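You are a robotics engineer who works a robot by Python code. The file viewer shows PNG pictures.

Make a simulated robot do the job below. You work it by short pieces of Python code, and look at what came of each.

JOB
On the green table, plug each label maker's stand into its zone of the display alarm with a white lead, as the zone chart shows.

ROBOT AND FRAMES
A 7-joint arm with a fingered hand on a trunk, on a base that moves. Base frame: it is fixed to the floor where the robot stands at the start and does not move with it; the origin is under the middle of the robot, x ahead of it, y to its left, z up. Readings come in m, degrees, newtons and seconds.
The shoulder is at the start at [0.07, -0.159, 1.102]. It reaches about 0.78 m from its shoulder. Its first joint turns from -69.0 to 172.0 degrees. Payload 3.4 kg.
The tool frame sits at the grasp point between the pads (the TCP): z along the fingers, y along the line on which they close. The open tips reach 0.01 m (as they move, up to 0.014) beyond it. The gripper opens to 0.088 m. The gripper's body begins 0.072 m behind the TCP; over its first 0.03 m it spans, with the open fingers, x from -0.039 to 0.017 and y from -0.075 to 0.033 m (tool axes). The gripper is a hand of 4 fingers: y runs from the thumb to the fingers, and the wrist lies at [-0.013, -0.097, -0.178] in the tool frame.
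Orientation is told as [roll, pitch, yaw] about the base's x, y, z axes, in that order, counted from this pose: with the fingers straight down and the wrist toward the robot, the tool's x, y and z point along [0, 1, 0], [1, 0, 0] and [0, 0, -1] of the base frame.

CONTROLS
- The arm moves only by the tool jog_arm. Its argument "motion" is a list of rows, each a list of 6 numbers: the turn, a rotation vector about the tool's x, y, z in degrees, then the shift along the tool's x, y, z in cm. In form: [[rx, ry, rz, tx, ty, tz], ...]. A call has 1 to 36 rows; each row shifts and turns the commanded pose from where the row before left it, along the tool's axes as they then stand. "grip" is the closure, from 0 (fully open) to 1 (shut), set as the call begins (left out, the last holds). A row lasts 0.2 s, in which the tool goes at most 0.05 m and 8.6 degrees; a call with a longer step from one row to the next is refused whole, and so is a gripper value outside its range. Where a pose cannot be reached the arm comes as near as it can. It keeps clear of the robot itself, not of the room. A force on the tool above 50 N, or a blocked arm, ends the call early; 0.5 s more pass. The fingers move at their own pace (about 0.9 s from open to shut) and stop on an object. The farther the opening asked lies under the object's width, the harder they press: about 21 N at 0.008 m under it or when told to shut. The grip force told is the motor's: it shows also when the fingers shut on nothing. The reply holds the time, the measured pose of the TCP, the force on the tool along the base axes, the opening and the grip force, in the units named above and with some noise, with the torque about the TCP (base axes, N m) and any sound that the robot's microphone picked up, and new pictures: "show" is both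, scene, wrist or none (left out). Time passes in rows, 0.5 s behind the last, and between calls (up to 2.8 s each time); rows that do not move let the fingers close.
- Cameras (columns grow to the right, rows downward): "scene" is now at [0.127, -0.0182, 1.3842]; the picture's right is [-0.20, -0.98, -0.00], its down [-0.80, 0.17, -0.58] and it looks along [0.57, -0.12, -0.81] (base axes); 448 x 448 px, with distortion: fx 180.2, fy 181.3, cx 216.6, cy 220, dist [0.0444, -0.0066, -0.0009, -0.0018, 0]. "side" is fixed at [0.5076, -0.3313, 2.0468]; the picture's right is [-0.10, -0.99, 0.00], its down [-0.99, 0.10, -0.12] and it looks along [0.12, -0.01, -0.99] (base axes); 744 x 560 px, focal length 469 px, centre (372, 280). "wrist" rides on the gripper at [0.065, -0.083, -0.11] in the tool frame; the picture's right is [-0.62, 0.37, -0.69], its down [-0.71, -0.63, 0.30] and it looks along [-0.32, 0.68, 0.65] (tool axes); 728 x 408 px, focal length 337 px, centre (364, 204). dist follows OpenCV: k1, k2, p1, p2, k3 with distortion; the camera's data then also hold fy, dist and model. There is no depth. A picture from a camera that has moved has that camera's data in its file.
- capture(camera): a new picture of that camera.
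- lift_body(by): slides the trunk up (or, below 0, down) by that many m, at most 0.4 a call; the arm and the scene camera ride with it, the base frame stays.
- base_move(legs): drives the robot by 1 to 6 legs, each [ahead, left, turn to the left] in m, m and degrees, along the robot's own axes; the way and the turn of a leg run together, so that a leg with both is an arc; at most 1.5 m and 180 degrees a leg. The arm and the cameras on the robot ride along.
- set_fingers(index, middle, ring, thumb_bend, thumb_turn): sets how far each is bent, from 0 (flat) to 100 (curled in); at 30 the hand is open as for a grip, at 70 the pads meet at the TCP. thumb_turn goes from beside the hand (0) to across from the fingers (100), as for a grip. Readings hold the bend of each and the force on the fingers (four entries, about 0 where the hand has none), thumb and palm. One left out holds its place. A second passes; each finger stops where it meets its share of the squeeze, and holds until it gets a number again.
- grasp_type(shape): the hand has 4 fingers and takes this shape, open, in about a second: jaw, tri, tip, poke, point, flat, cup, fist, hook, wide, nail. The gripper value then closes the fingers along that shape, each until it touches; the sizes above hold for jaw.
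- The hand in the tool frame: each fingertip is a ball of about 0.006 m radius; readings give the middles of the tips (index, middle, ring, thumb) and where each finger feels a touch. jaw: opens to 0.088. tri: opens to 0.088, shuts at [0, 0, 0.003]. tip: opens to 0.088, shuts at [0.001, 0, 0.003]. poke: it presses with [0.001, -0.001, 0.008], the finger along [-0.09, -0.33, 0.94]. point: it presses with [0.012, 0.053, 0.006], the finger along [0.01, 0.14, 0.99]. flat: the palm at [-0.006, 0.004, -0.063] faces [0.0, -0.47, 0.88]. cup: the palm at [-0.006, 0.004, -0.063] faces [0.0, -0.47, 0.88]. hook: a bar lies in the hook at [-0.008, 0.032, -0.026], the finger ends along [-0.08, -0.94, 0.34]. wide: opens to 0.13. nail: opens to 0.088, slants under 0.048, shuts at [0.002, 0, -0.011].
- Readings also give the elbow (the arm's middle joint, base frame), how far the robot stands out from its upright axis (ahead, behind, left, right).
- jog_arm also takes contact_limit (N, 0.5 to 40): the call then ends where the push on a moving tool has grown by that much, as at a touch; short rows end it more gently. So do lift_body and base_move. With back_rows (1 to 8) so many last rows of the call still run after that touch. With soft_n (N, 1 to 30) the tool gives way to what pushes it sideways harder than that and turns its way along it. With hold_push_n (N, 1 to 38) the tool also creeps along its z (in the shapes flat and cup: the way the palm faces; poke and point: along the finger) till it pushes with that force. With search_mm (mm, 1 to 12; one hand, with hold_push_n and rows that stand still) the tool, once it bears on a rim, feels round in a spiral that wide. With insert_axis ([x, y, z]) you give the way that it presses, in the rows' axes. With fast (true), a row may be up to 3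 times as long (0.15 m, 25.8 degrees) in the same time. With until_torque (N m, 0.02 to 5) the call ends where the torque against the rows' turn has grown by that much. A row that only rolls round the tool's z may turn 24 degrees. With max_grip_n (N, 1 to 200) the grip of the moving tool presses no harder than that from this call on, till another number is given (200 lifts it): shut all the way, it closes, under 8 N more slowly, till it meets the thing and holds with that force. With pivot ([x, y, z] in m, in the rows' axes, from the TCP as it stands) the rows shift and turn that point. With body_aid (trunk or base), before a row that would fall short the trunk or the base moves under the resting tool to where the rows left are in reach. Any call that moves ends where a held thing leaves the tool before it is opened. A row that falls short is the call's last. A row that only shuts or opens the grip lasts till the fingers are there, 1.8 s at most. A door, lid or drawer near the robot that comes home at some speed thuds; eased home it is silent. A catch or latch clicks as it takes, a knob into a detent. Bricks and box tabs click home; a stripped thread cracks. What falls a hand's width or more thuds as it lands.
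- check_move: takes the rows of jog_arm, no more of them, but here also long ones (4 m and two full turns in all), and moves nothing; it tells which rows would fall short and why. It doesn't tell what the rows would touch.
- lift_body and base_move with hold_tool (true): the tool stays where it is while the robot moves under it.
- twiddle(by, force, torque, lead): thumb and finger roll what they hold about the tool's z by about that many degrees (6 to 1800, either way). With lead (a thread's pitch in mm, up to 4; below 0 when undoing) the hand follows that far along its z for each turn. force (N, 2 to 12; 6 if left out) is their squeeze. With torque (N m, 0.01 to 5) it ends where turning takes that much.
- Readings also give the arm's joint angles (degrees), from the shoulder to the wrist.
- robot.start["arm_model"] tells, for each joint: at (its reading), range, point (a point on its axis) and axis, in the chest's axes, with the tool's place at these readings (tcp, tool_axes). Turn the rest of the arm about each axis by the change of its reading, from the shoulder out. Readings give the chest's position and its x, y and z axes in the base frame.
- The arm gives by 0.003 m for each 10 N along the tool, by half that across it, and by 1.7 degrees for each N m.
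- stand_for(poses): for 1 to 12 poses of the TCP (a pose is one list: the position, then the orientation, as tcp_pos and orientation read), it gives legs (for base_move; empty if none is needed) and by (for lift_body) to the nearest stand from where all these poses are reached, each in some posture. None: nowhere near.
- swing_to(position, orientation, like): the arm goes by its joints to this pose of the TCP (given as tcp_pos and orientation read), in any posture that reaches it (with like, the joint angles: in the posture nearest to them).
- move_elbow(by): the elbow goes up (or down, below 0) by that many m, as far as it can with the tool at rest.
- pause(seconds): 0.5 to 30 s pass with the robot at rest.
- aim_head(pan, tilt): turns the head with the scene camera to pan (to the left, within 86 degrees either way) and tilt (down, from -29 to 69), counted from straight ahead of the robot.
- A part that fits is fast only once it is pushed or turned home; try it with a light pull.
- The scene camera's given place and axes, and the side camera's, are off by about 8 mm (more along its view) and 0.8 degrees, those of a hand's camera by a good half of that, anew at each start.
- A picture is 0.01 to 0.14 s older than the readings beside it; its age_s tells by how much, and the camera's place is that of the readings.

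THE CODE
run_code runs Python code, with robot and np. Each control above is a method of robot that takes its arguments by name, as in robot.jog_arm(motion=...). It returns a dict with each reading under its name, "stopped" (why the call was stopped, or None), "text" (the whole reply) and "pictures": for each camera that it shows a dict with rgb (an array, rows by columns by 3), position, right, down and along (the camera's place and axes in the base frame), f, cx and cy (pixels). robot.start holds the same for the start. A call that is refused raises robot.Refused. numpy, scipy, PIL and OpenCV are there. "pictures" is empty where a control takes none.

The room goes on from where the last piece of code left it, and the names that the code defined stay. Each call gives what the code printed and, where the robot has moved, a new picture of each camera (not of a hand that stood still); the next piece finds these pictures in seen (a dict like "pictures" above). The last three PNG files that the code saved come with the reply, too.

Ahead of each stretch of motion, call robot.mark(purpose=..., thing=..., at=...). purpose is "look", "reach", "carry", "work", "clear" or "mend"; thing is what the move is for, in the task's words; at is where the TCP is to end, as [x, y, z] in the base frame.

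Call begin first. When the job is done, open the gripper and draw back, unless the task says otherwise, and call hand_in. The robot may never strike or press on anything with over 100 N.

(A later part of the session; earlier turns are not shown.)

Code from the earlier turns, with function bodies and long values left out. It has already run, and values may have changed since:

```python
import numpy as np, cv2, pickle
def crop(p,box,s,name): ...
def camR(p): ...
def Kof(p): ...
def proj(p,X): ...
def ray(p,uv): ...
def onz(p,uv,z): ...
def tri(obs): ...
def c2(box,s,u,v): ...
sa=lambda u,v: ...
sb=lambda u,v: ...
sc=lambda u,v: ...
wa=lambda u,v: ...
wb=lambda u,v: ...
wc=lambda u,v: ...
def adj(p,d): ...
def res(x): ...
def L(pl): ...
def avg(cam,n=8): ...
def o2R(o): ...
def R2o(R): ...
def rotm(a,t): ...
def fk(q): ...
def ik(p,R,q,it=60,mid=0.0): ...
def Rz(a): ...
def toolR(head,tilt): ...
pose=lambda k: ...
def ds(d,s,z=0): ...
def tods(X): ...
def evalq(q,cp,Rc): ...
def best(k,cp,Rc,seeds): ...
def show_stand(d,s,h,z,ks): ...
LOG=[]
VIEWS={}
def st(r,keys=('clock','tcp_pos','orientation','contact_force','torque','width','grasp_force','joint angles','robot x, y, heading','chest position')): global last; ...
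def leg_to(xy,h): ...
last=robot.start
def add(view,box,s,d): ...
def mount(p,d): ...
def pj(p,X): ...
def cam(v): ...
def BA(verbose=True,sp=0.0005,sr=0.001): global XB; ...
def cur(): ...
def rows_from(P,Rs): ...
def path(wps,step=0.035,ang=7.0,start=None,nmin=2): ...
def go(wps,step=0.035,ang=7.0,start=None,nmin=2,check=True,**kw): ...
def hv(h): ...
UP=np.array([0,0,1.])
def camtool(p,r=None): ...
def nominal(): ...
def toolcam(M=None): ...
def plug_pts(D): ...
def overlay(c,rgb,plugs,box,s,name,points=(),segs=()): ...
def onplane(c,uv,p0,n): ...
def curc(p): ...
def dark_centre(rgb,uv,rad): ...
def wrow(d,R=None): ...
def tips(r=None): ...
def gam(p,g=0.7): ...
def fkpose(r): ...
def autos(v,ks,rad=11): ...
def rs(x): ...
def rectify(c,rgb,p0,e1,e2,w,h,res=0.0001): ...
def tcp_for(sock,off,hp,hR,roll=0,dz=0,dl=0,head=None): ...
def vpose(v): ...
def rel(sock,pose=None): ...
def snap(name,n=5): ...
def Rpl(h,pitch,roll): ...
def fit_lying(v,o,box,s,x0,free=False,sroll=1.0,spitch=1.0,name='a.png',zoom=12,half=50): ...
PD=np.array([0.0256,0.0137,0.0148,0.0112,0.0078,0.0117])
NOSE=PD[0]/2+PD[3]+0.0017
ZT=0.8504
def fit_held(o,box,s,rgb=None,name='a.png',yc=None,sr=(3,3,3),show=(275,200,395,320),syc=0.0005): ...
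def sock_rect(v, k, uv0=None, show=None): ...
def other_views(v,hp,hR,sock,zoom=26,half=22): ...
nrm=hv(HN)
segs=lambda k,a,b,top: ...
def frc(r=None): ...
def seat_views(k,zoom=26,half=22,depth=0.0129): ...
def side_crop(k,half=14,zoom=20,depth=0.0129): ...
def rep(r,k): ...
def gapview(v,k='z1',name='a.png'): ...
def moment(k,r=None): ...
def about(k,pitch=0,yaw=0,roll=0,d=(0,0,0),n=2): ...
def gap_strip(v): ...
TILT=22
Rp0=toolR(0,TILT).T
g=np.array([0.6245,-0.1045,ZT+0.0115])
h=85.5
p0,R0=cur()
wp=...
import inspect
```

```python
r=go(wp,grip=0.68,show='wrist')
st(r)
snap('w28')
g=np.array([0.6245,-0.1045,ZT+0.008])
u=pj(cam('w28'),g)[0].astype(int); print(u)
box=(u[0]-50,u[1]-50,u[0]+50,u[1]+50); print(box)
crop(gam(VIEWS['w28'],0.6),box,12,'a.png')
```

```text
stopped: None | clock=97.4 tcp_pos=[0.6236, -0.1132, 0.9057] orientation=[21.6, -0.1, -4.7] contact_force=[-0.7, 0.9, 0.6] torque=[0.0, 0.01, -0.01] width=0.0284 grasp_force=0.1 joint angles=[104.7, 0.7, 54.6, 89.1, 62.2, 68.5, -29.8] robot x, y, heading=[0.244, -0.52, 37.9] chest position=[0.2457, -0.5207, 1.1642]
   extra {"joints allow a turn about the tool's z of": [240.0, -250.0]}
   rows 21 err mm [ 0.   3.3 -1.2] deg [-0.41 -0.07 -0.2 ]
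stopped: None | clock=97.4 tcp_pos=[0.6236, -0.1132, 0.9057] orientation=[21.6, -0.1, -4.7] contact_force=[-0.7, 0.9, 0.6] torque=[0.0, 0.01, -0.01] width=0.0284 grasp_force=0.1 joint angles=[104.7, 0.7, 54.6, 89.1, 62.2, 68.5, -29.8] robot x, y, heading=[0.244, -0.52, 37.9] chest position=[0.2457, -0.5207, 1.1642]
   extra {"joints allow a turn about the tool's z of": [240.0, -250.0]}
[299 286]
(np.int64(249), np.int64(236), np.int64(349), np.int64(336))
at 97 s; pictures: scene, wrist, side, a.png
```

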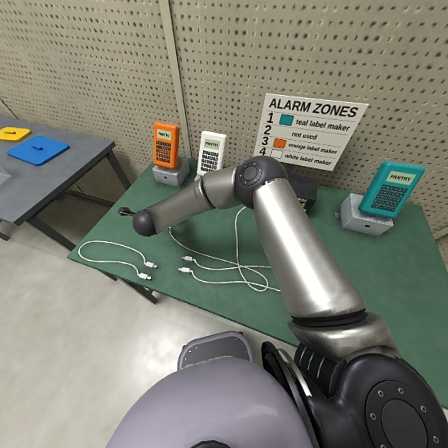

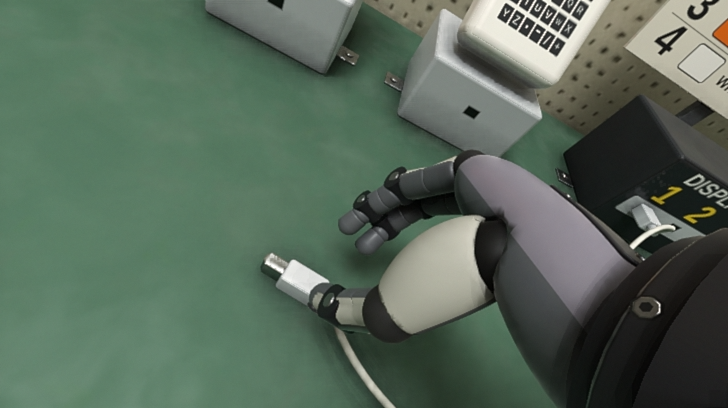

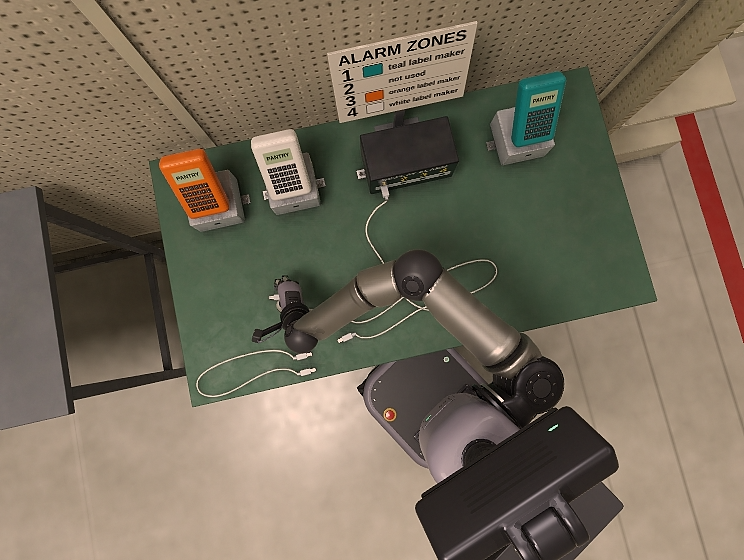

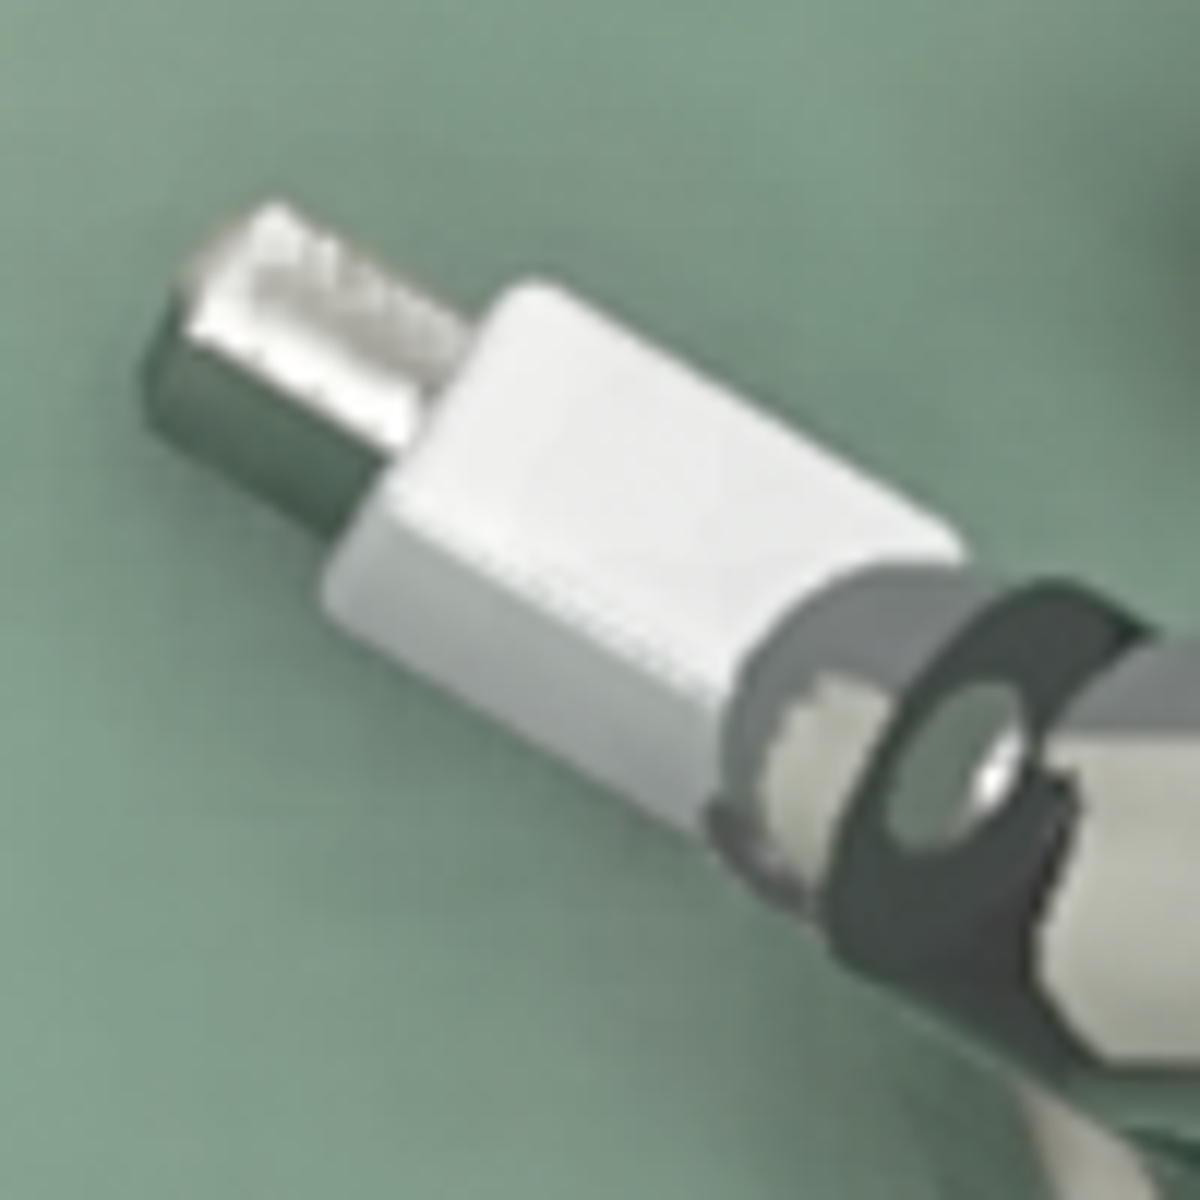

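```python
box=(249,236,349,336)
o={'Nrt':(275,198),'Nlt':(185,330),'Nlu':(140,415),'nlt':(405,450),'frt':(530,268),'flt':(385,497),'flu':(313,607),'brt':(978,538)}
xA=fit_lying('w28',o,box,12,[0.6245,-0.1045,ZT+0.0075,85.5,0,0])
print(vpose('w28')[0],cur()[0],last['tcp_pos'],LOG[-1].get('tcp_pos')); tips()
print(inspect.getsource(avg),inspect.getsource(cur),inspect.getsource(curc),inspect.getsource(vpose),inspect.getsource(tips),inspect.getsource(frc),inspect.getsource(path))
```

```text
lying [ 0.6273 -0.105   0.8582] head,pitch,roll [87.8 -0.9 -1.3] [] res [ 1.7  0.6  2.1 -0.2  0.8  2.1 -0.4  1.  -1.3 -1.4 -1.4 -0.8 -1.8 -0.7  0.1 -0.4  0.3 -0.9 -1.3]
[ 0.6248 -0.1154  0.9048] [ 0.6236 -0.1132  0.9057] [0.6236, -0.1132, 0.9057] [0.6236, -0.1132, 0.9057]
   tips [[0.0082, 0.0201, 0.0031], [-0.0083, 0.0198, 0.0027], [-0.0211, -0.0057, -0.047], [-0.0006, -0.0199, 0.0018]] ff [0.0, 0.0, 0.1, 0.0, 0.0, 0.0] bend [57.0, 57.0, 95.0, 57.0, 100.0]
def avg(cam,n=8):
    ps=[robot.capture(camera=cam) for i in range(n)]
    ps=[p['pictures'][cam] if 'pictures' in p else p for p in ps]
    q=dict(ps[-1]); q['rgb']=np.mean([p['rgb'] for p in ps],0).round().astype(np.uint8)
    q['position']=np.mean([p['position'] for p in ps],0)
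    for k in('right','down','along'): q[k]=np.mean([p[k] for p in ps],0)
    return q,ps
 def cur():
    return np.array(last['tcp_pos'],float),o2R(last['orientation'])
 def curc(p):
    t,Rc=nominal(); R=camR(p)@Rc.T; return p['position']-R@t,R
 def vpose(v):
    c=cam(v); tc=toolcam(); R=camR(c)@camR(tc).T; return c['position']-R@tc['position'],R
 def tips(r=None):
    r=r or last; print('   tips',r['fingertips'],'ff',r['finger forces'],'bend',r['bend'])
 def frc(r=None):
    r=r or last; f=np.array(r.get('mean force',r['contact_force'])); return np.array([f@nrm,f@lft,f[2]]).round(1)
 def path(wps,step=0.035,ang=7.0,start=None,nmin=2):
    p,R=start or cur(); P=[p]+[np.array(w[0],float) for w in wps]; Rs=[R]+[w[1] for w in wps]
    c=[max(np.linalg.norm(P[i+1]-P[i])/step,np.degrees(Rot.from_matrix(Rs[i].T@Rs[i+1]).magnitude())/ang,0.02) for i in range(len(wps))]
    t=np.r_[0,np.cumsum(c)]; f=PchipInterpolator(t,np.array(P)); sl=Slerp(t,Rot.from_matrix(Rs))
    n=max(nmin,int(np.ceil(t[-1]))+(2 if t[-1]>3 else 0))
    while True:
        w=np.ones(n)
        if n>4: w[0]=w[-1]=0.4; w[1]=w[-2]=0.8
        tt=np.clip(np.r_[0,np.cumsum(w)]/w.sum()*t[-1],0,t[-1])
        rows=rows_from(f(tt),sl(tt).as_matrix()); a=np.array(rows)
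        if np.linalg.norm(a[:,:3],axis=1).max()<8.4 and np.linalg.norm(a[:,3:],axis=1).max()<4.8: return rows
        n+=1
at 97 s; pictures: a.png
```

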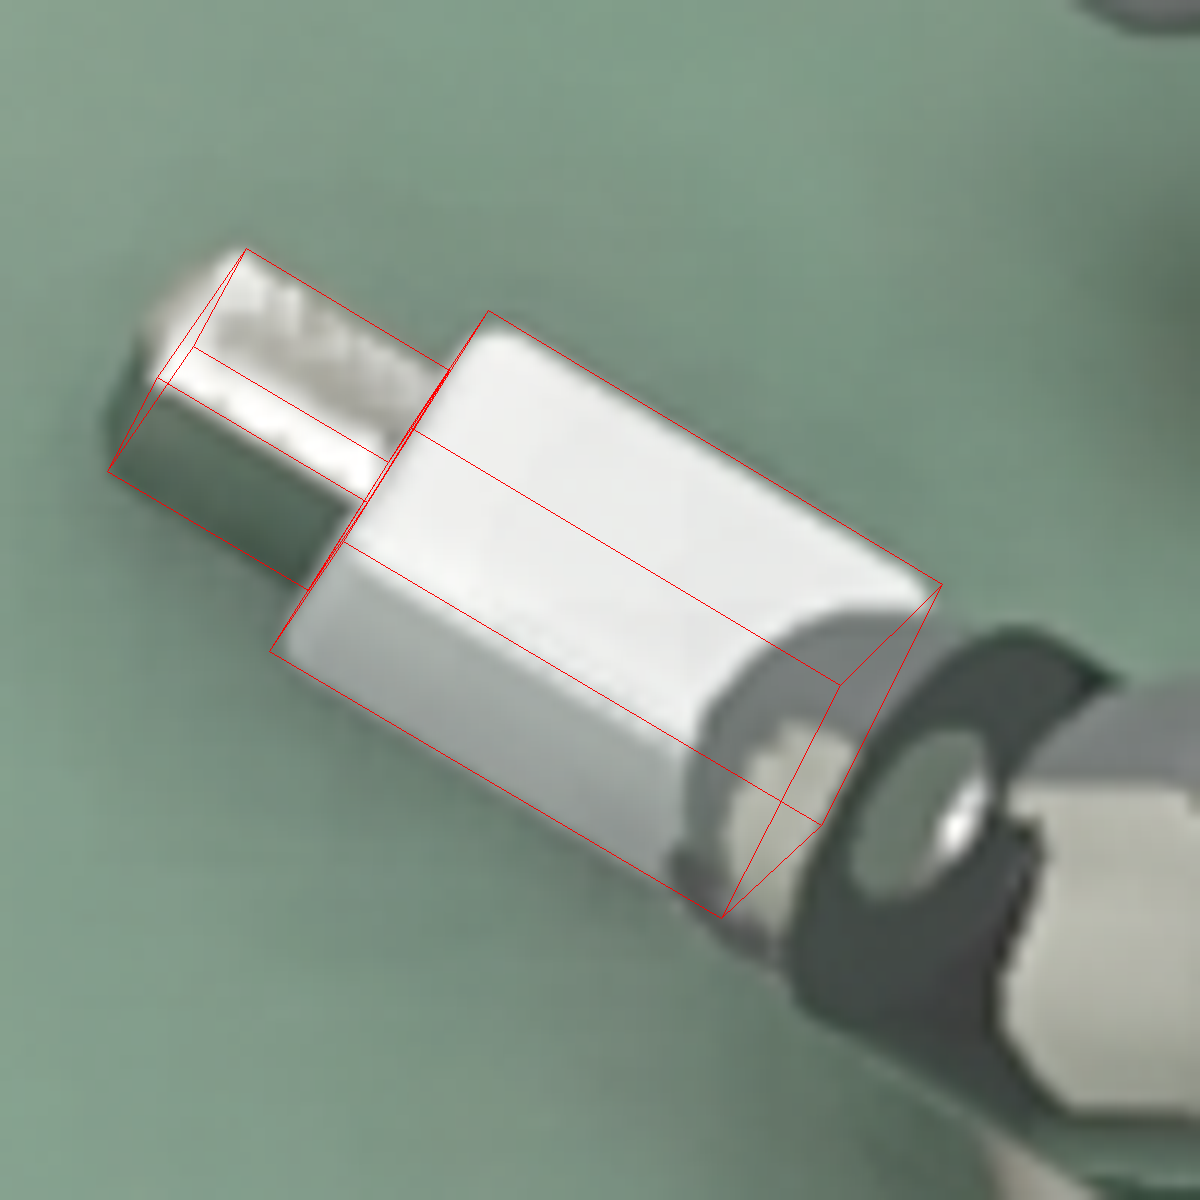

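```python
def now(n=12):
    q,_=avg('wrist',n); return curc(q)
def grasp_pose(x,ahead=0.003,z=0.0116,tilt=22):
    h=x[3]; p=np.array([x[0],x[1],ZT+z])-ahead*hv(h); return p,toolR(h,tilt)
pn,Rn=now(); print(pn,vpose('w28')[0])
pg,Rg=grasp_pose(xA); print(pg)
robot.mark(purpose='reach',thing='plug of the white lead for the teal label maker',at=pg.round(4).tolist())
st0=vpose('w28')
r=go([(pg+np.array([0,0,0.016])-0.002*hv(xA[3]),Rg),(pg+np.array([0,0,0.0012]),Rg)],step=0.012,start=st0,contact_limit=4.0,show='wrist')
tips(); print(r.get('touch'),now()[0])
snap('w29')
overlay(cam('w29'),gam(VIEWS['w29'],0.6),[(xA[:3],Rpl(*xA[3:6]))],(275,200,395,320),10,'a.png')
```

```text
[ 0.6248 -0.1154  0.9048] [ 0.6248 -0.1154  0.9048]
[ 0.6272 -0.108   0.862 ]
stopped: None | clock=100.6 tcp_pos=[0.6262, -0.1092, 0.8645] orientation=[21.9, 0.2, -2.2] contact_force=[-1.1, 1.0, 1.5] torque=[-0.01, 0.0, 0.0] width=0.0286 grasp_force=0.1 joint angles=[99.5, -1.1, 51.4, 84.9, 57.7, 63.9, -29.0] robot x, y, heading=[0.244, -0.52, 37.9] chest position=[0.2455, -0.5206, 1.1642]
   extra {'touch': [None, [-0.0113, 0.018, 0.0108], None, None], "joints allow a turn about the tool's z of": [90.0, -200.0]}
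   rows 6 err mm [-1.  -1.2  1.3] deg [-0.09  0.2  -0.03]
   tips [[0.0082, 0.0201, 0.0031], [-0.0083, 0.0198, 0.0027], [-0.0211, -0.0057, -0.047], [-0.0006, -0.0199, 0.0018]] ff [0.0, 1.0, 0.0, 0.1, 0.0, 0.0] bend [57.0, 58.0, 95.0, 57.0, 100.0]
[None, [-0.0113, 0.018, 0.0108], None, None] [ 0.6271 -0.1094  0.8642]
at 101 s; pictures: scene, wrist, side, a.png
```

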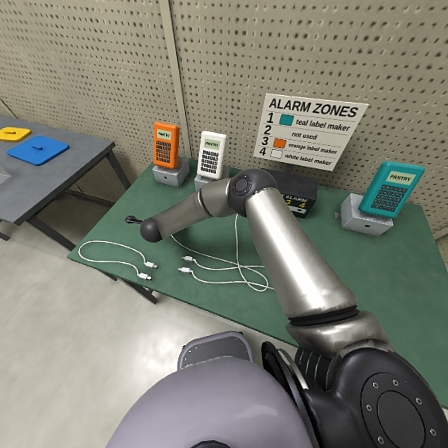

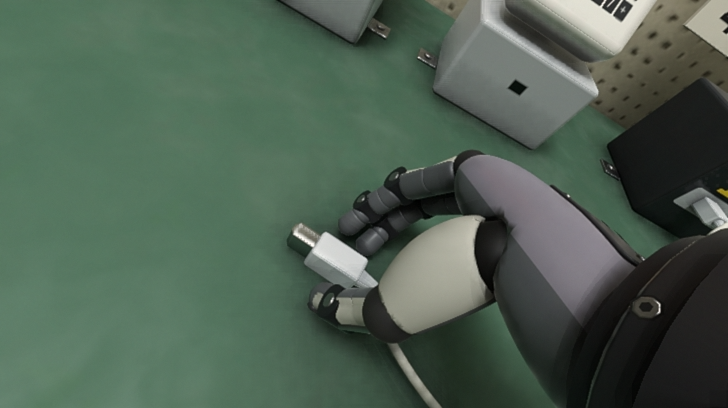

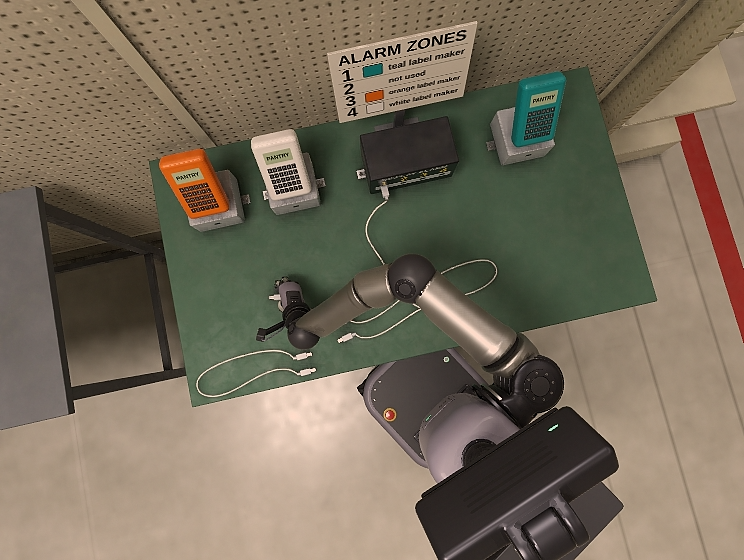

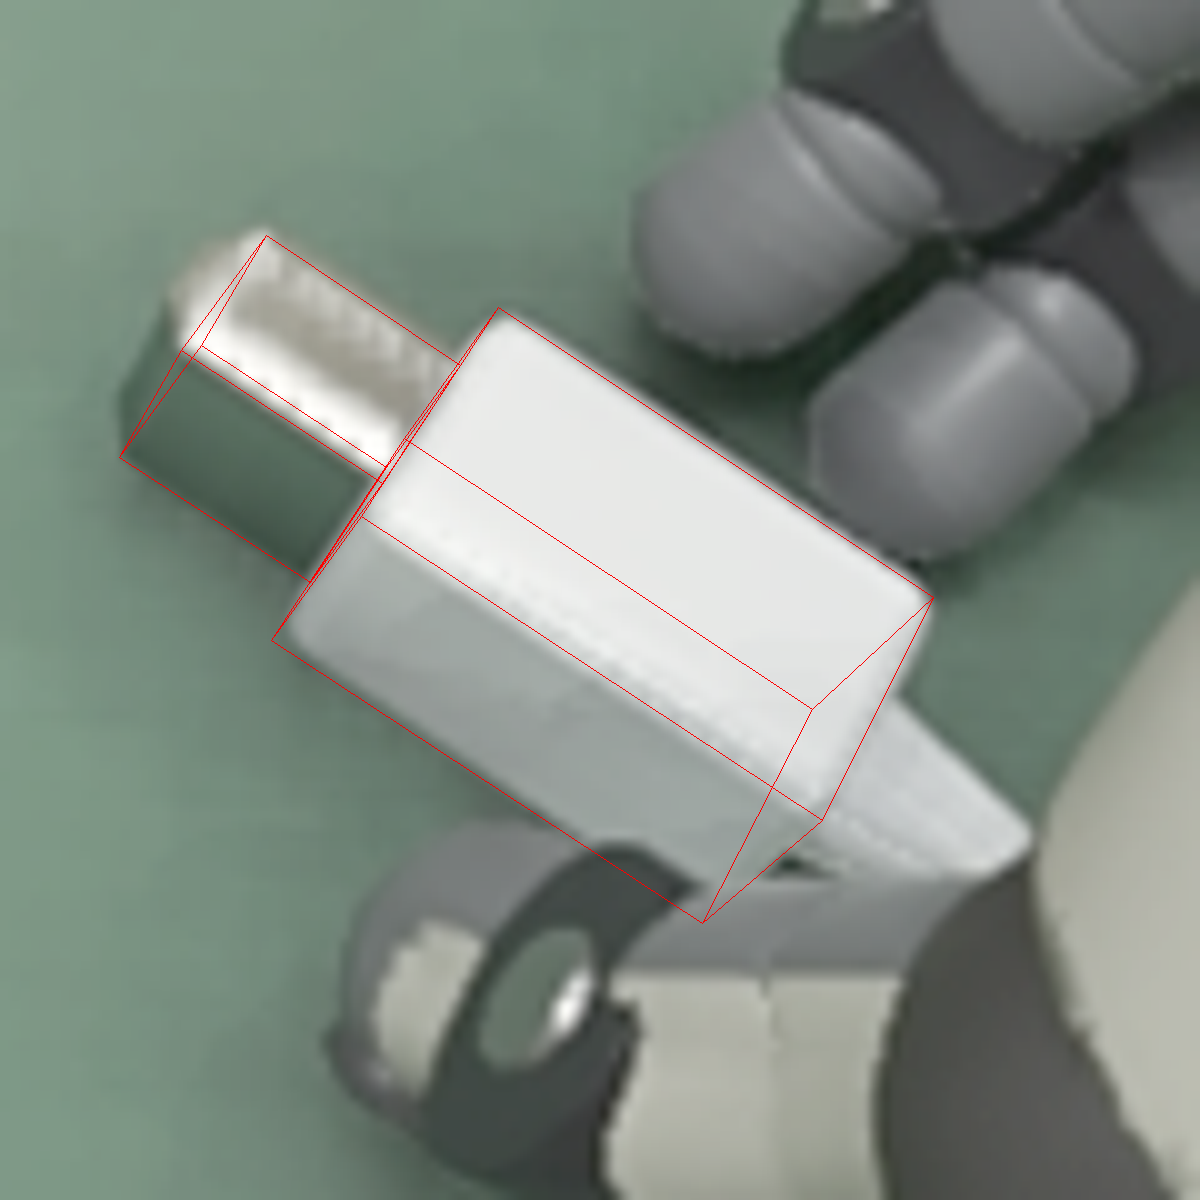

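```python
for i,r_ in enumerate(LOG):
    if 'tcp_pos' in r_: print(i,r_['clock'],r_['tcp_pos'],r_['orientation'],r_['width'],r_['contact_force'],r_.get('touch'),np.round(np.array(r_['fingertips'])[[0,1,3]]*1000,1).tolist(),r_['finger forces'])
p,R=vpose('w29'); print(R.T@(xA[:3]-p)*1000)
```

```text
0, 0.6] [[0.008, 0.006, 0.0033], [-0.0051, 0.0057, 0.0029], None, [0.0029, -0.0084, 0.0033]] [[7.8, 9.1, 4.0], [-3.9, 9.2, 2.5], [3.2, -11.1, 3.0]] [8.6, 11.6, 0.1, 0.0, 20.3, 0.1]
9 24.3 [0.8451, -0.3987, 0.9033] [11.0, -0.9, -81.0] 0.0064 [-2.1, -0.6, 0.4] [[0.0079, 0.006, 0.0038], [-0.0042, 0.006, 0.0029], None, [0.0016, -0.0077, 0.0026]] [[6.5, 9.8, 4.3], [-4.9, 9.8, 2.1], [1.7, -11.4, 3.4]] [8.9, 13.1, 0.1, 0.0, 21.3, 0.1]
10 36.7 [0.8597, -0.3952, 0.911] [8.9, -0.7, -81.1] 0.0067 [-6.7, -1.1, 3.2] [[0.0135, 0.0129, -0.0086], [-0.0065, 0.0046, 0.0079], None, [0.0062, -0.0034, 0.0037]] [[7.4, 2.7, 0.8], [-9.1, 7.5, 0.7], [8.5, -3.5, 0.1]] [3.5, 11.0, 0.0, 0.0, 19.9, 0.0]
11 40.3 [0.8518, -0.3952, 0.9079] [8.9, -0.6, -81.0] 0.0319 [-1.4, 0.1, 0.2] None [[7.5, 22.0, 3.4], [-7.0, 22.0, 3.5], [0.3, -23.4, 3.1]] [0.1, 0.0, 0.0, 0.0, 0.0, 0.0]
12 42.8 [0.7817, -0.4382, 0.9109] [12.9, 0.1, -128.9] 0.0252 [-0.1, -0.6, -0.3] None [[6.7, 20.1, 3.5], [-6.7, 20.0, 4.1], [-0.3, -19.7, 2.9]] [0.1, 0.0, 0.1, 0.0, 0.0, 0.0]
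13 44.8 [0.7843, -0.4478, 0.8722] [11.8, 24.7, -130.3] 0.0252 [0.5, 0.2, -0.5] None [[6.7, 20.1, 3.5], [-6.7, 20.0, 4.1], [-0.3, -19.7, 2.9]] [0.0, 0.0, 0.0, 0.1, 0.0, 0.0]
14 46.5 [0.7859, -0.4468, 0.8678] [11.8, 24.5, -130.2] 0.0261 [-0.5, -0.1, 3.1] [None, [-0.0115, 0.0244, 0.0064], None, None] [[7.3, 20.2, 2.6], [-6.8, 18.7, 3.2], [-0.3, -19.7, 2.9]] [0.0, 3.4, 0.0, 0.1, 0.0, 0.0]
15 48.0 [0.7869, -0.4479, 0.8676] [11.8, 24.7, -130.4] 0.0112 [-0.2, -0.2, -0.1] [[0.0065, 0.0083, 0.0033], [-0.0078, 0.0068, 0.002], None, [-0.0002, -0.0081, 0.0046]] [[5.9, 11.7, 3.4], [-6.9, 11.3, 3.0], [-0.3, -11.6, 3.7]] [1.9, 2.4, 0.0, 0.0, 4.2, 0.0]
16 50.7 [0.7951, -0.4378, 0.8633] [12.1, 0.1, -130.3] 0.0115 [-0.6, -1.2, 1.7] [[0.0074, 0.0065, 0.0031], [-0.007, 0.0079, 0.0028], None, [-0.0003, -0.0068, 0.0031]] [[5.9, 11.7, 3.4], [-6.9, 11.3, 3.0], [1.6, -12.3, 1.7]] [1.9, 2.7, 0.0, 0.0, 4.4, 0.0]
17 51.5 [0.793, -0.4378, 0.8628] [12.2, 0.0, -130.1] 0.0115 [0.3, 0.3, 3.0] [[0.0071, 0.0069, 0.0028], [-0.0079, 0.0061, 0.0027], None, [-0.0002, -0.0068, 0.0037]] [[7.4, 10.7, 3.2], [-6.9, 11.3, 3.0], [1.6, -12.3, 1.7]] [1.7, 2.5, 0.0, 0.0, 5.1, 0.0]
18 52.2 [0.7933, -0.4377, 0.8624] [12.2, 0.0, -130.1] 0.0096 [1.1, 1.0, 3.8] [[0.0069, 0.0069, 0.0033], [-0.0067, 0.0074, 0.0016], None, [0.0, -0.007, 0.0025]] [[6.3, 11.7, 2.7], [-6.7, 10.1, 1.2], [1.0, -9.3, 2.1]] [9.2, 11.2, 0.0, 0.0, 21.5, 0.0]
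19 56.4 [0.7865, -0.4082, 0.9059] [106.0, 87.6, 11.0] 0.0074 [-0.2, -0.6, -1.7] [[0.0079, 0.0059, 0.0027], [-0.0049, 0.007, 0.0036], None, [-0.0003, -0.0078, 0.0026]] [[7.6, 9.2, 3.3], [-5.6, 9.7, 2.7], [-0.5, -11.2, 3.8]] [8.0, 11.4, 0.0, 0.1, 19.4, 0.0]
20 59.0 [0.8313, -0.4064, 0.8955] [-90.4, 85.8, 169.9] 0.0064 [0.5, -0.2, 0.3] [[0.0089, 0.0063, 0.0037], [-0.0042, 0.006, 0.0043], None, [0.0037, -0.0088, 0.0025]] [[8.0, 9.9, 2.4], [-3.4, 9.8, 3.0], [3.3, -10.9, 2.9]] [9.3, 11.7, 0.1, 0.0, 20.8, 0.0]
21 62.1 [0.8481, -0.4051, 0.8943] [118.6, 88.4, 18.8] 0.0075 [0.0, -0.9, 1.6] [[0.0074, 0.0065, 0.0034], [-0.0063, 0.0061, 0.0024], None, [0.0013, -0.0061, 0.003]] [[7.5, 9.4, 2.6], [-6.3, 9.0, 2.9], [2.0, -11.4, 2.8]] [7.9, 10.9, 0.1, 0.0, 20.2, 0.1]
22 63.7 [0.8513, -0.4048, 0.8959] [116.8, 88.4, 17.0] 0.0075 [-4.2, -1.6, 0.5] [[0.0071, 0.0068, 0.0027], [-0.0072, 0.0056, 0.0027], None, [0.0004, -0.0075, 0.0012]] [[7.5, 9.4, 2.6], [-6.3, 9.0, 2.9], [0.9, -10.9, 2.6]] [8.4, 11.7, 0.1, 0.1, 20.2, 0.0]
23 66.3 [0.8562, -0.4049, 0.8928] [120.5, 89.0, 21.9] 0.0079 [-5.6, -0.8, 2.7] [[0.0067, 0.0062, 0.0031], [-0.0065, 0.0074, 0.0033], None, [0.0, -0.0068, 0.0018]] [[7.5, 9.4, 2.6], [-8.0, 10.1, 2.8], [-0.9, -11.1, 1.7]] [7.0, 11.0, 0.0, 0.0, 21.2, 0.0]
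24 69.1 [0.8564, -0.4059, 0.894] [121.6, 89.6, 23.1] 0.0076 [-5.9, -0.6, 0.8] [[0.0082, 0.0058, 0.0033], [-0.0058, 0.0069, 0.0035], None, [-0.001, -0.0072, 0.0021]] [[7.6, 10.0, 3.1], [-6.3, 9.8, 2.7], [-0.9, -11.1, 1.7]] [9.3, 10.9, 0.1, 0.1, 21.2, 0.1]
25 70.9 [0.8556, -0.4057, 0.8947] [126.4, 89.2, 27.5] 0.0074 [3.0, 0.1, -1.6] [[0.0078, 0.0073, 0.0028], [-0.0051, 0.0063, 0.0022], None, [0.0, -0.0062, 0.002]] [[7.6, 10.0, 3.1], [-6.3, 9.8, 2.7], [0.0, -10.0, 2.5]] [10.3, 10.4, 0.0, 0.1, 19.3, 0.0]
26 72.3 [0.8496, -0.4051, 0.8945] [129.6, 89.2, 30.5] 0.0073 [3.7, -0.2, 0.6] [[0.0085, 0.0064, 0.0032], [-0.005, 0.007, 0.0043], None, [0.001, -0.0077, 0.0018]] [[9.1, 9.7, 3.1], [-4.3, 10.7, 3.2], [0.3, -11.3, 2.5]] [9.2, 11.0, 0.0, 0.0, 20.3, 0.1]
27 74.6 [0.8547, -0.4051, 0.8933] [130.1, 89.4, 31.6] 0.0077 [-10.0, -3.1, -1.9] [[0.008, 0.0068, 0.0033], [-0.0055, 0.0064, 0.0026], None, [0.0, -0.0067, 0.002]] [[7.8, 10.1, 2.9], [-4.3, 10.7, 3.2], [-1.3, -10.5, 1.7]] [9.4, 13.1, 0.1, 0.1, 21.1, 0.0]
28 76.2 [0.8598, -0.4047, 0.8951] [140.5, 89.5, 42.1] 0.0082 [-12.1, -4.6, -2.3] [[0.0088, 0.0069, 0.0038], [-0.0109, 0.0079, 0.0037], None, [-0.005, -0.0057, 0.0012]] [[7.8, 10.1, 2.9], [-10.1, 11.5, 3.4], [-5.3, -10.3, 2.2]] [11.7, 12.2, 0.0, 0.0, 21.7, 0.0]
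29 77.5 [0.8618, -0.4043, 0.8946] [139.9, 89.7, 41.6] 0.0078 [-14.8, -4.5, -2.4] [[0.0058, 0.0082, 0.003], [-0.0068, 0.0078, 0.0029], None, [-0.0073, -0.0057, 0.0012]] [[4.6, 11.2, 2.9], [-7.5, 10.7, 3.4], [-7.0, -9.0, 1.3]] [11.5, 10.9, 0.0, 0.0, 19.1, 0.0]
30 79.1 [0.8611, -0.404, 0.8946] [119.3, 89.4, 20.4] 0.0077 [-2.0, -5.5, -1.4] [[0.0056, 0.0066, 0.0029], [-0.006, 0.0078, 0.0023], None, [-0.0064, -0.0055, 0.0022]] [[5.6, 10.8, 3.8], [-5.8, 10.9, 2.8], [-6.0, -10.4, 2.1]] [9.9, 10.5, 0.1, 0.0, 19.3, 0.0]
31 81.0 [0.853, -0.4005, 0.8968] [136.8, 89.7, 24.1] 0.0253 [0.7, 0.4, 3.4] [None, [-0.0066, 0.0469, -0.0271], None, None] [[7.6, 16.9, 3.1], [-7.4, 17.6, 2.7], [-0.6, -18.6, 2.3]] [0.1, 3.4, 0.0, 0.0, 0.0, 0.0]
32 82.4 [0.8512, -0.3988, 0.8964] [166.8, 89.9, 54.3] 0.0075 [-0.3, -0.3, 0.4] [[0.0082, 0.0074, 0.0042], [-0.0073, 0.0072, 0.0029], None, [-0.0006, -0.0069, 0.0019]] [[7.9, 9.7, 4.0], [-7.6, 10.0, 3.0], [-0.1, -10.4, 2.1]] [11.7, 9.8, 0.0, 0.0, 20.2, 0.0]
33 84.6 [0.8538, -0.3991, 0.8952] [-53.3, 89.6, -165.6] 0.007 [-12.6, -1.0, 0.4] [[0.0103, 0.0059, 0.003], [-0.0073, 0.0067, 0.0031], None, [-0.0012, -0.0073, 0.0018]] [[10.6, 8.7, 2.8], [-7.6, 10.0, 3.0], [-1.0, -10.6, 2.1]] [14.9, 11.3, 0.0, 0.0, 22.0, 0.0]
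34 86.4 [0.8545, -0.3996, 0.8963] [-60.0, 85.8, -171.1] 0.0069 [-12.1, -2.0, 0.3] [[0.0083, 0.0067, 0.0026], [-0.0056, 0.0074, 0.0034], None, [-0.0009, -0.0068, 0.0018]] [[8.1, 10.2, 2.8], [-5.9, 9.3, 2.6], [-1.5, -10.2, 2.4]] [12.7, 11.9, 0.1, 0.0, 19.5, 0.0]
35 87.7 [0.8567, -0.3995, 0.8958] [-55.7, 84.8, -167.1] 0.0073 [-15.2, -0.8, -1.4] [[0.0087, 0.0067, 0.0035], [-0.0071, 0.008, 0.003], None, [-0.0008, -0.0069, 0.0014]] [[9.5, 11.2, 2.8], [-7.1, 11.2, 3.2], [-1.5, -10.2, 2.4]] [14.1, 12.7, 0.0, 0.0, 20.2, 0.0]
36 89.2 [0.8592, -0.3992, 0.8969] [-59.1, 83.9, -170.3] 0.0076 [-17.4, -2.8, -0.8] [[0.0073, 0.0073, 0.0048], [-0.0077, 0.0076, 0.0032], None, [-0.0027, -0.0059, 0.002]] [[8.4, 9.8, 3.4], [-7.9, 10.9, 2.8], [-1.9, -10.2, 2.0]] [17.7, 13.6, 0.0, 0.0, 20.8, 0.1]
37 91.1 [0.8571, -0.3981, 0.8968] [-58.5, 88.5, -171.3] 0.0076 [5.8, 2.5, -0.3] [[0.008, 0.0078, 0.004], [-0.0073, 0.0075, 0.0029], None, [0.0008, -0.0058, 0.002]] [[7.7, 11.1, 4.3], [-6.9, 10.5, 2.6], [1.1, -10.4, 1.6]] [11.5, 10.7, 0.0, 0.0, 17.7, 0.0]
38 92.6 [0.845, -0.4231, 0.9041] [-61.1, 88.5, -173.8] 0.0217 [-0.5, 0.2, 0.5] None [[7.5, 15.5, 2.6], [-7.4, 16.6, 2.5], [-0.4, -16.3, 1.7]] [0.0, 0.0, 0.0, 0.0, 0.1, 0.1]
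39 97.4 [0.6236, -0.1132, 0.9057] [21.6, -0.1, -4.7] 0.0284 [-0.7, 0.9, 0.6] None [[8.2, 20.1, 3.1], [-8.3, 19.8, 2.7], [-0.6, -19.9, 1.8]] [0.0, 0.0, 0.1, 0.0, 0.0, 0.0]
40 97.4 [0.6236, -0.1132, 0.9057] [21.6, -0.1, -4.7] 0.0284 [-0.7, 0.9, 0.6] None [[8.2, 20.1, 3.1], [-8.3, 19.8, 2.7], [-0.6, -19.9, 1.8]] [0.0, 0.0, 0.1, 0.0, 0.0, 0.0]
41 100.6 [0.6262, -0.1092, 0.8645] [21.9, 0.2, -2.2] 0.0286 [-1.1, 1.0, 1.5] [None, [-0.0113, 0.018, 0.0108], None, None] [[8.2, 20.1, 3.1], [-8.3, 19.8, 2.7], [-0.6, -19.9, 1.8]] [0.0, 1.0, 0.0, 0.1, 0.0, 0.0]
[1.9176 0.13   7.164 ]
at 101 s; pictures: none, as the robot has not moved
```

```python
TILT=15; Rp0=toolR(0,TILT).T
pg,Rg=grasp_pose(xA,ahead=0.0037,z=0.0122,tilt=TILT)
r=go([(pg,Rg)],step=0.002,ang=3,start=vpose('w29'),grip=0.8,contact_limit=5.0,show='wrist')
tips(); print(r.get('touch'),now(1)[0],pg)
```

```text
stopped: None | clock=102.0 tcp_pos=[0.6259, -0.1085, 0.8626] orientation=[15.1, 0.1, -2.2] contact_force=[-0.6, -0.7, 2.7] torque=[-0.01, 0.01, -0.02] width=0.0166 grasp_force=0.1 joint angles=[99.0, -4.0, 52.3, 79.1, 65.5, 66.5, -38.9] robot x, y, heading=[0.244, -0.52, 37.9] chest position=[0.2453, -0.5207, 1.1642]
   extra {'touch': [None, [-0.0115, 0.0129, 0.0098], None, None], "joints allow a turn about the tool's z of": [60.0, -180.0]}
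   rows 3 err mm [-1.3  0.2  0. ] deg [ 0.1   0.1  -0.03]
   tips [[0.0073, 0.0144, 0.0039], [-0.0073, 0.015, 0.0032], [-0.0209, -0.0059, -0.0462], [0.0004, -0.0165, 0.0027]] ff [0.0, 1.5, 0.0, 0.0, 0.1, 0.0] bend [61.0, 62.0, 95.0, 62.0, 100.0]
[None, [-0.0115, 0.0129, 0.0098], None, None] [ 0.6259 -0.1087  0.8625] [ 0.6272 -0.1087  0.8626]
at 102 s; pictures: scene, wrist, side
```

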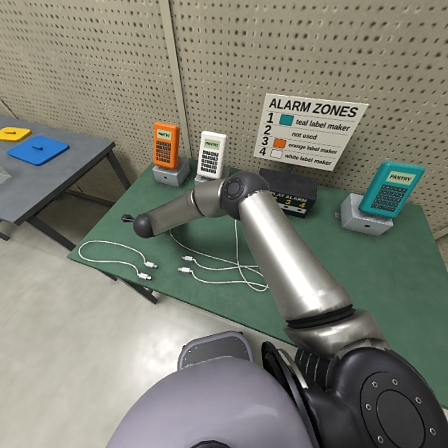

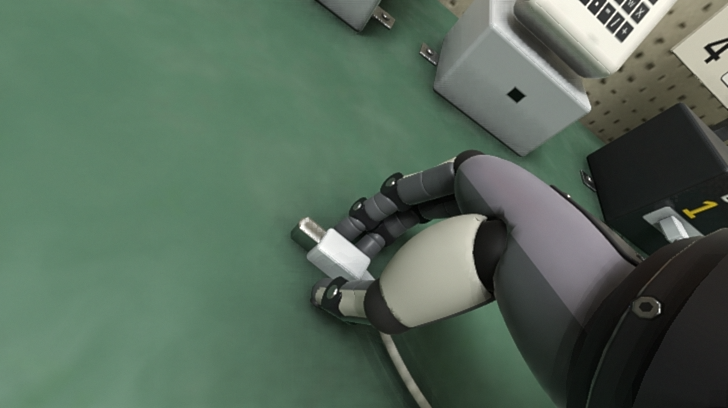

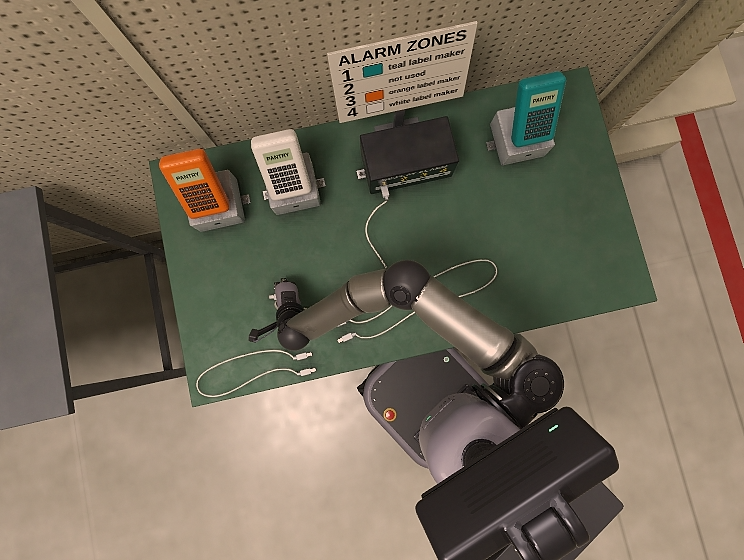

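```python
r=st(robot.jog_arm(motion=[wrow(np.array([0.0008,0,-0.0008]))]+[[0]*6]*3,grip=1.0,show='wrist'))
tips(); print(r.get('touch'))
snap('w30')
crop(gam(VIEWS['w30'],0.6),(275,200,395,320),10,'a.png')
print(vpose('w30')[0])
```

```text
stopped: None | clock=103.5 tcp_pos=[0.6285, -0.1075, 0.8617] orientation=[15.1, 0.0, -2.2] contact_force=[1.1, 0.5, 3.9] torque=[-0.03, 0.01, -0.02] width=0.0069 grasp_force=21.4 joint angles=[98.8, -4.0, 52.2, 78.6, 65.4, 66.3, -39.2] robot x, y, heading=[0.244, -0.52, 37.9] chest position=[0.2454, -0.5206, 1.1642]
   extra {'mean force': [0.76, 0.34, 2.95], 'touch': [[0.0088, 0.0061, 0.0032], [-0.0104, 0.0079, 0.0039], None, [-0.0011, -0.0071, 0.0023]], "joints allow a turn about the tool's z of": [60.0, -180.0]}
   tips [[0.0092, 0.0088, 0.0046], [-0.0102, 0.0107, 0.003], [-0.0212, -0.0064, -0.0513], [-0.0008, -0.0103, 0.0022]] ff [11.6, 13.1, 0.0, 0.0, 21.7, 0.0] bend [66.0, 66.0, 99.0, 67.0, 100.0]
[[0.0088, 0.0061, 0.0032], [-0.0104, 0.0079, 0.0039], None, [-0.0011, -0.0071, 0.0023]]
[ 0.6289 -0.108   0.8623]
at 103 s; pictures: scene, wrist, side, a.png
```

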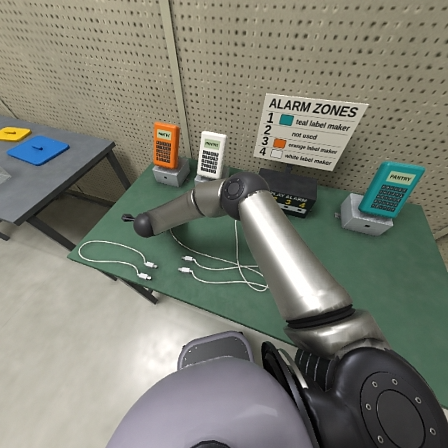

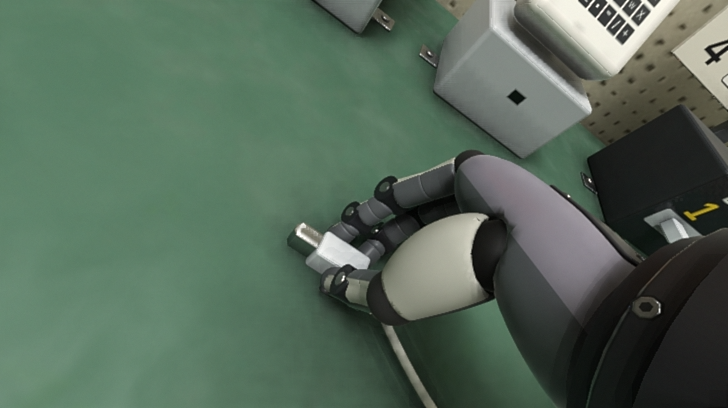

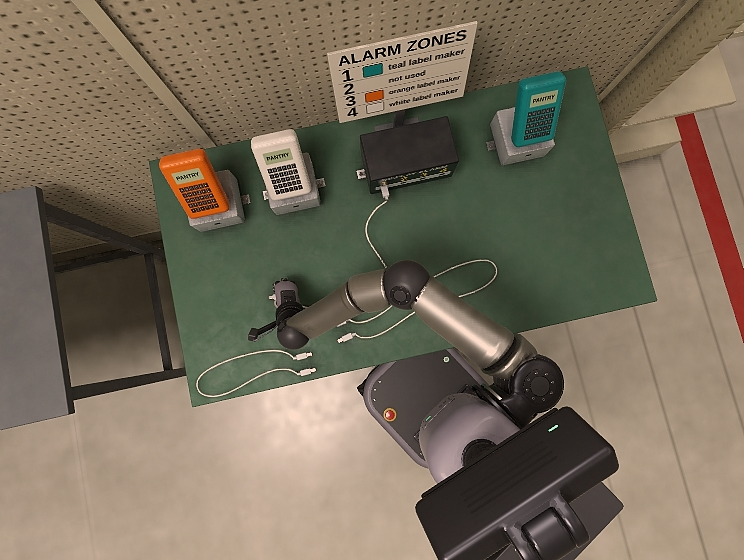

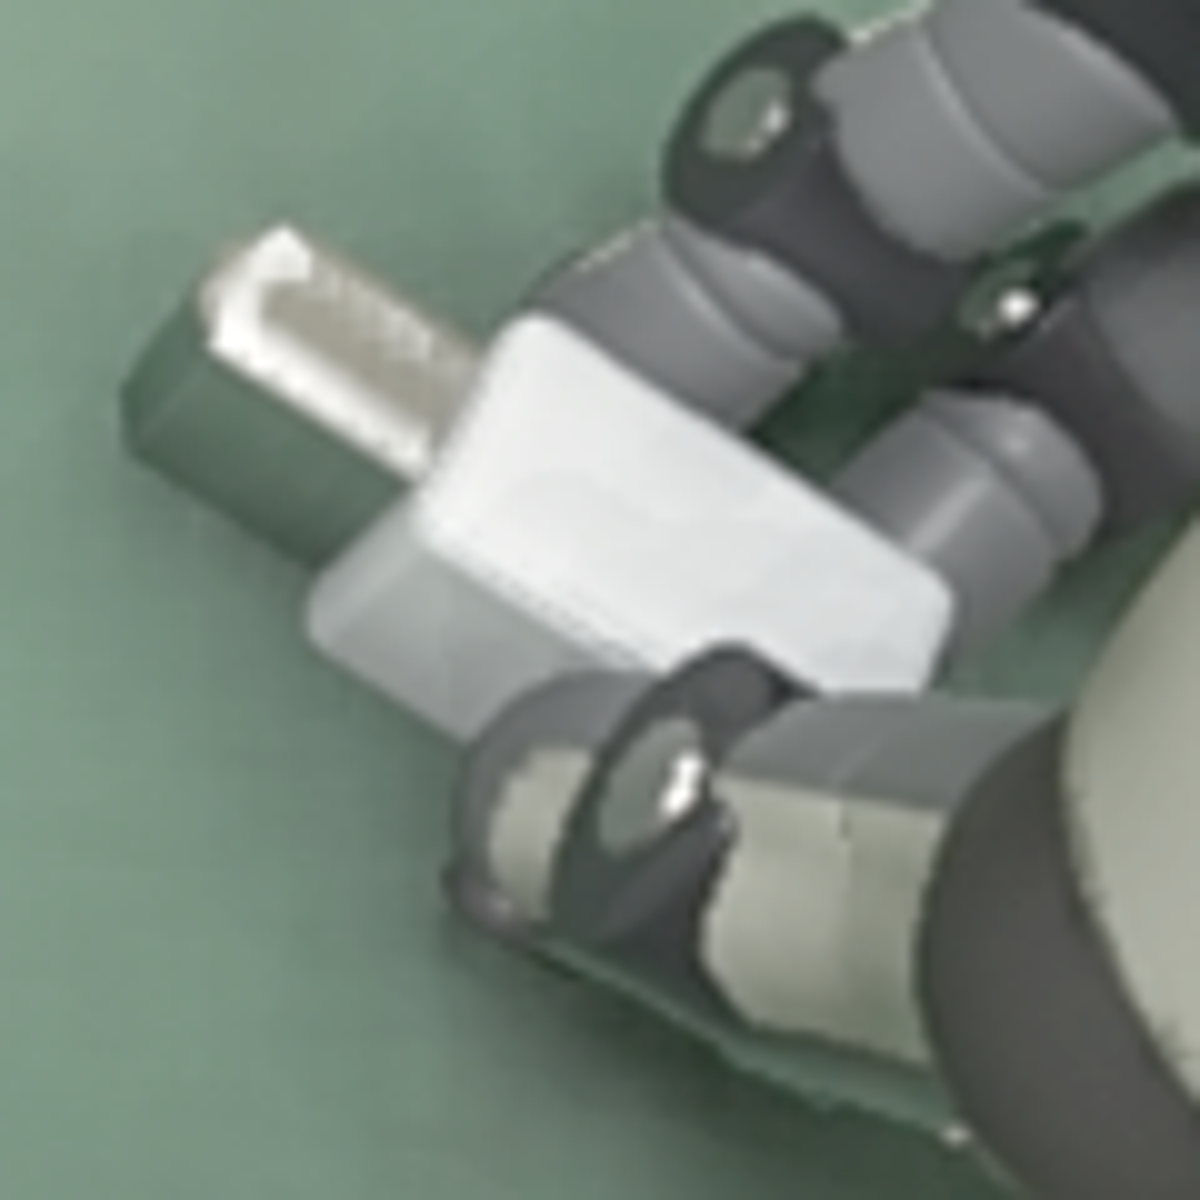

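```python
o={'Nrt':(288,222),'Nlt':(208,345),'Nlu':(122,448),'nlt':(420,485),'frt':(525,298),'flt':(412,530),'flu':(293,632),'brt':(965,582)}
hp,hR=fit_held(o,(275,200),10,gam(VIEWS['w30'],0.6),'a.png',sr=(12,8,8),syc=0.001)
def contacts():
    for n_,t in zip('imrt',last['touch']):
        if t is not None: print('  ',n_,(1000*hR.T@(np.array(t)-hp)).round(1))
contacts()
```

```text
held: centre [ 3.2 -1.2  3. ] nose [27.8 -3.3  9.9] roll,pitch(down+),yaw [-1.5  0.5  4.5] res [-0.2  0.1  0.7  1.3  0.5 -0.2  0.1 -0.4  0.5 -0.7 -0.9 -1.2 -1.4  0.2  0.1  0.  -0.9 -0.1  0.1  0.6]
   i [ 4.9 -7.8  1.1]
   m [-13.5  -8.   -4.7]
   t [-3.8  6.2 -0.3]
at 103 s; pictures: a.png
```

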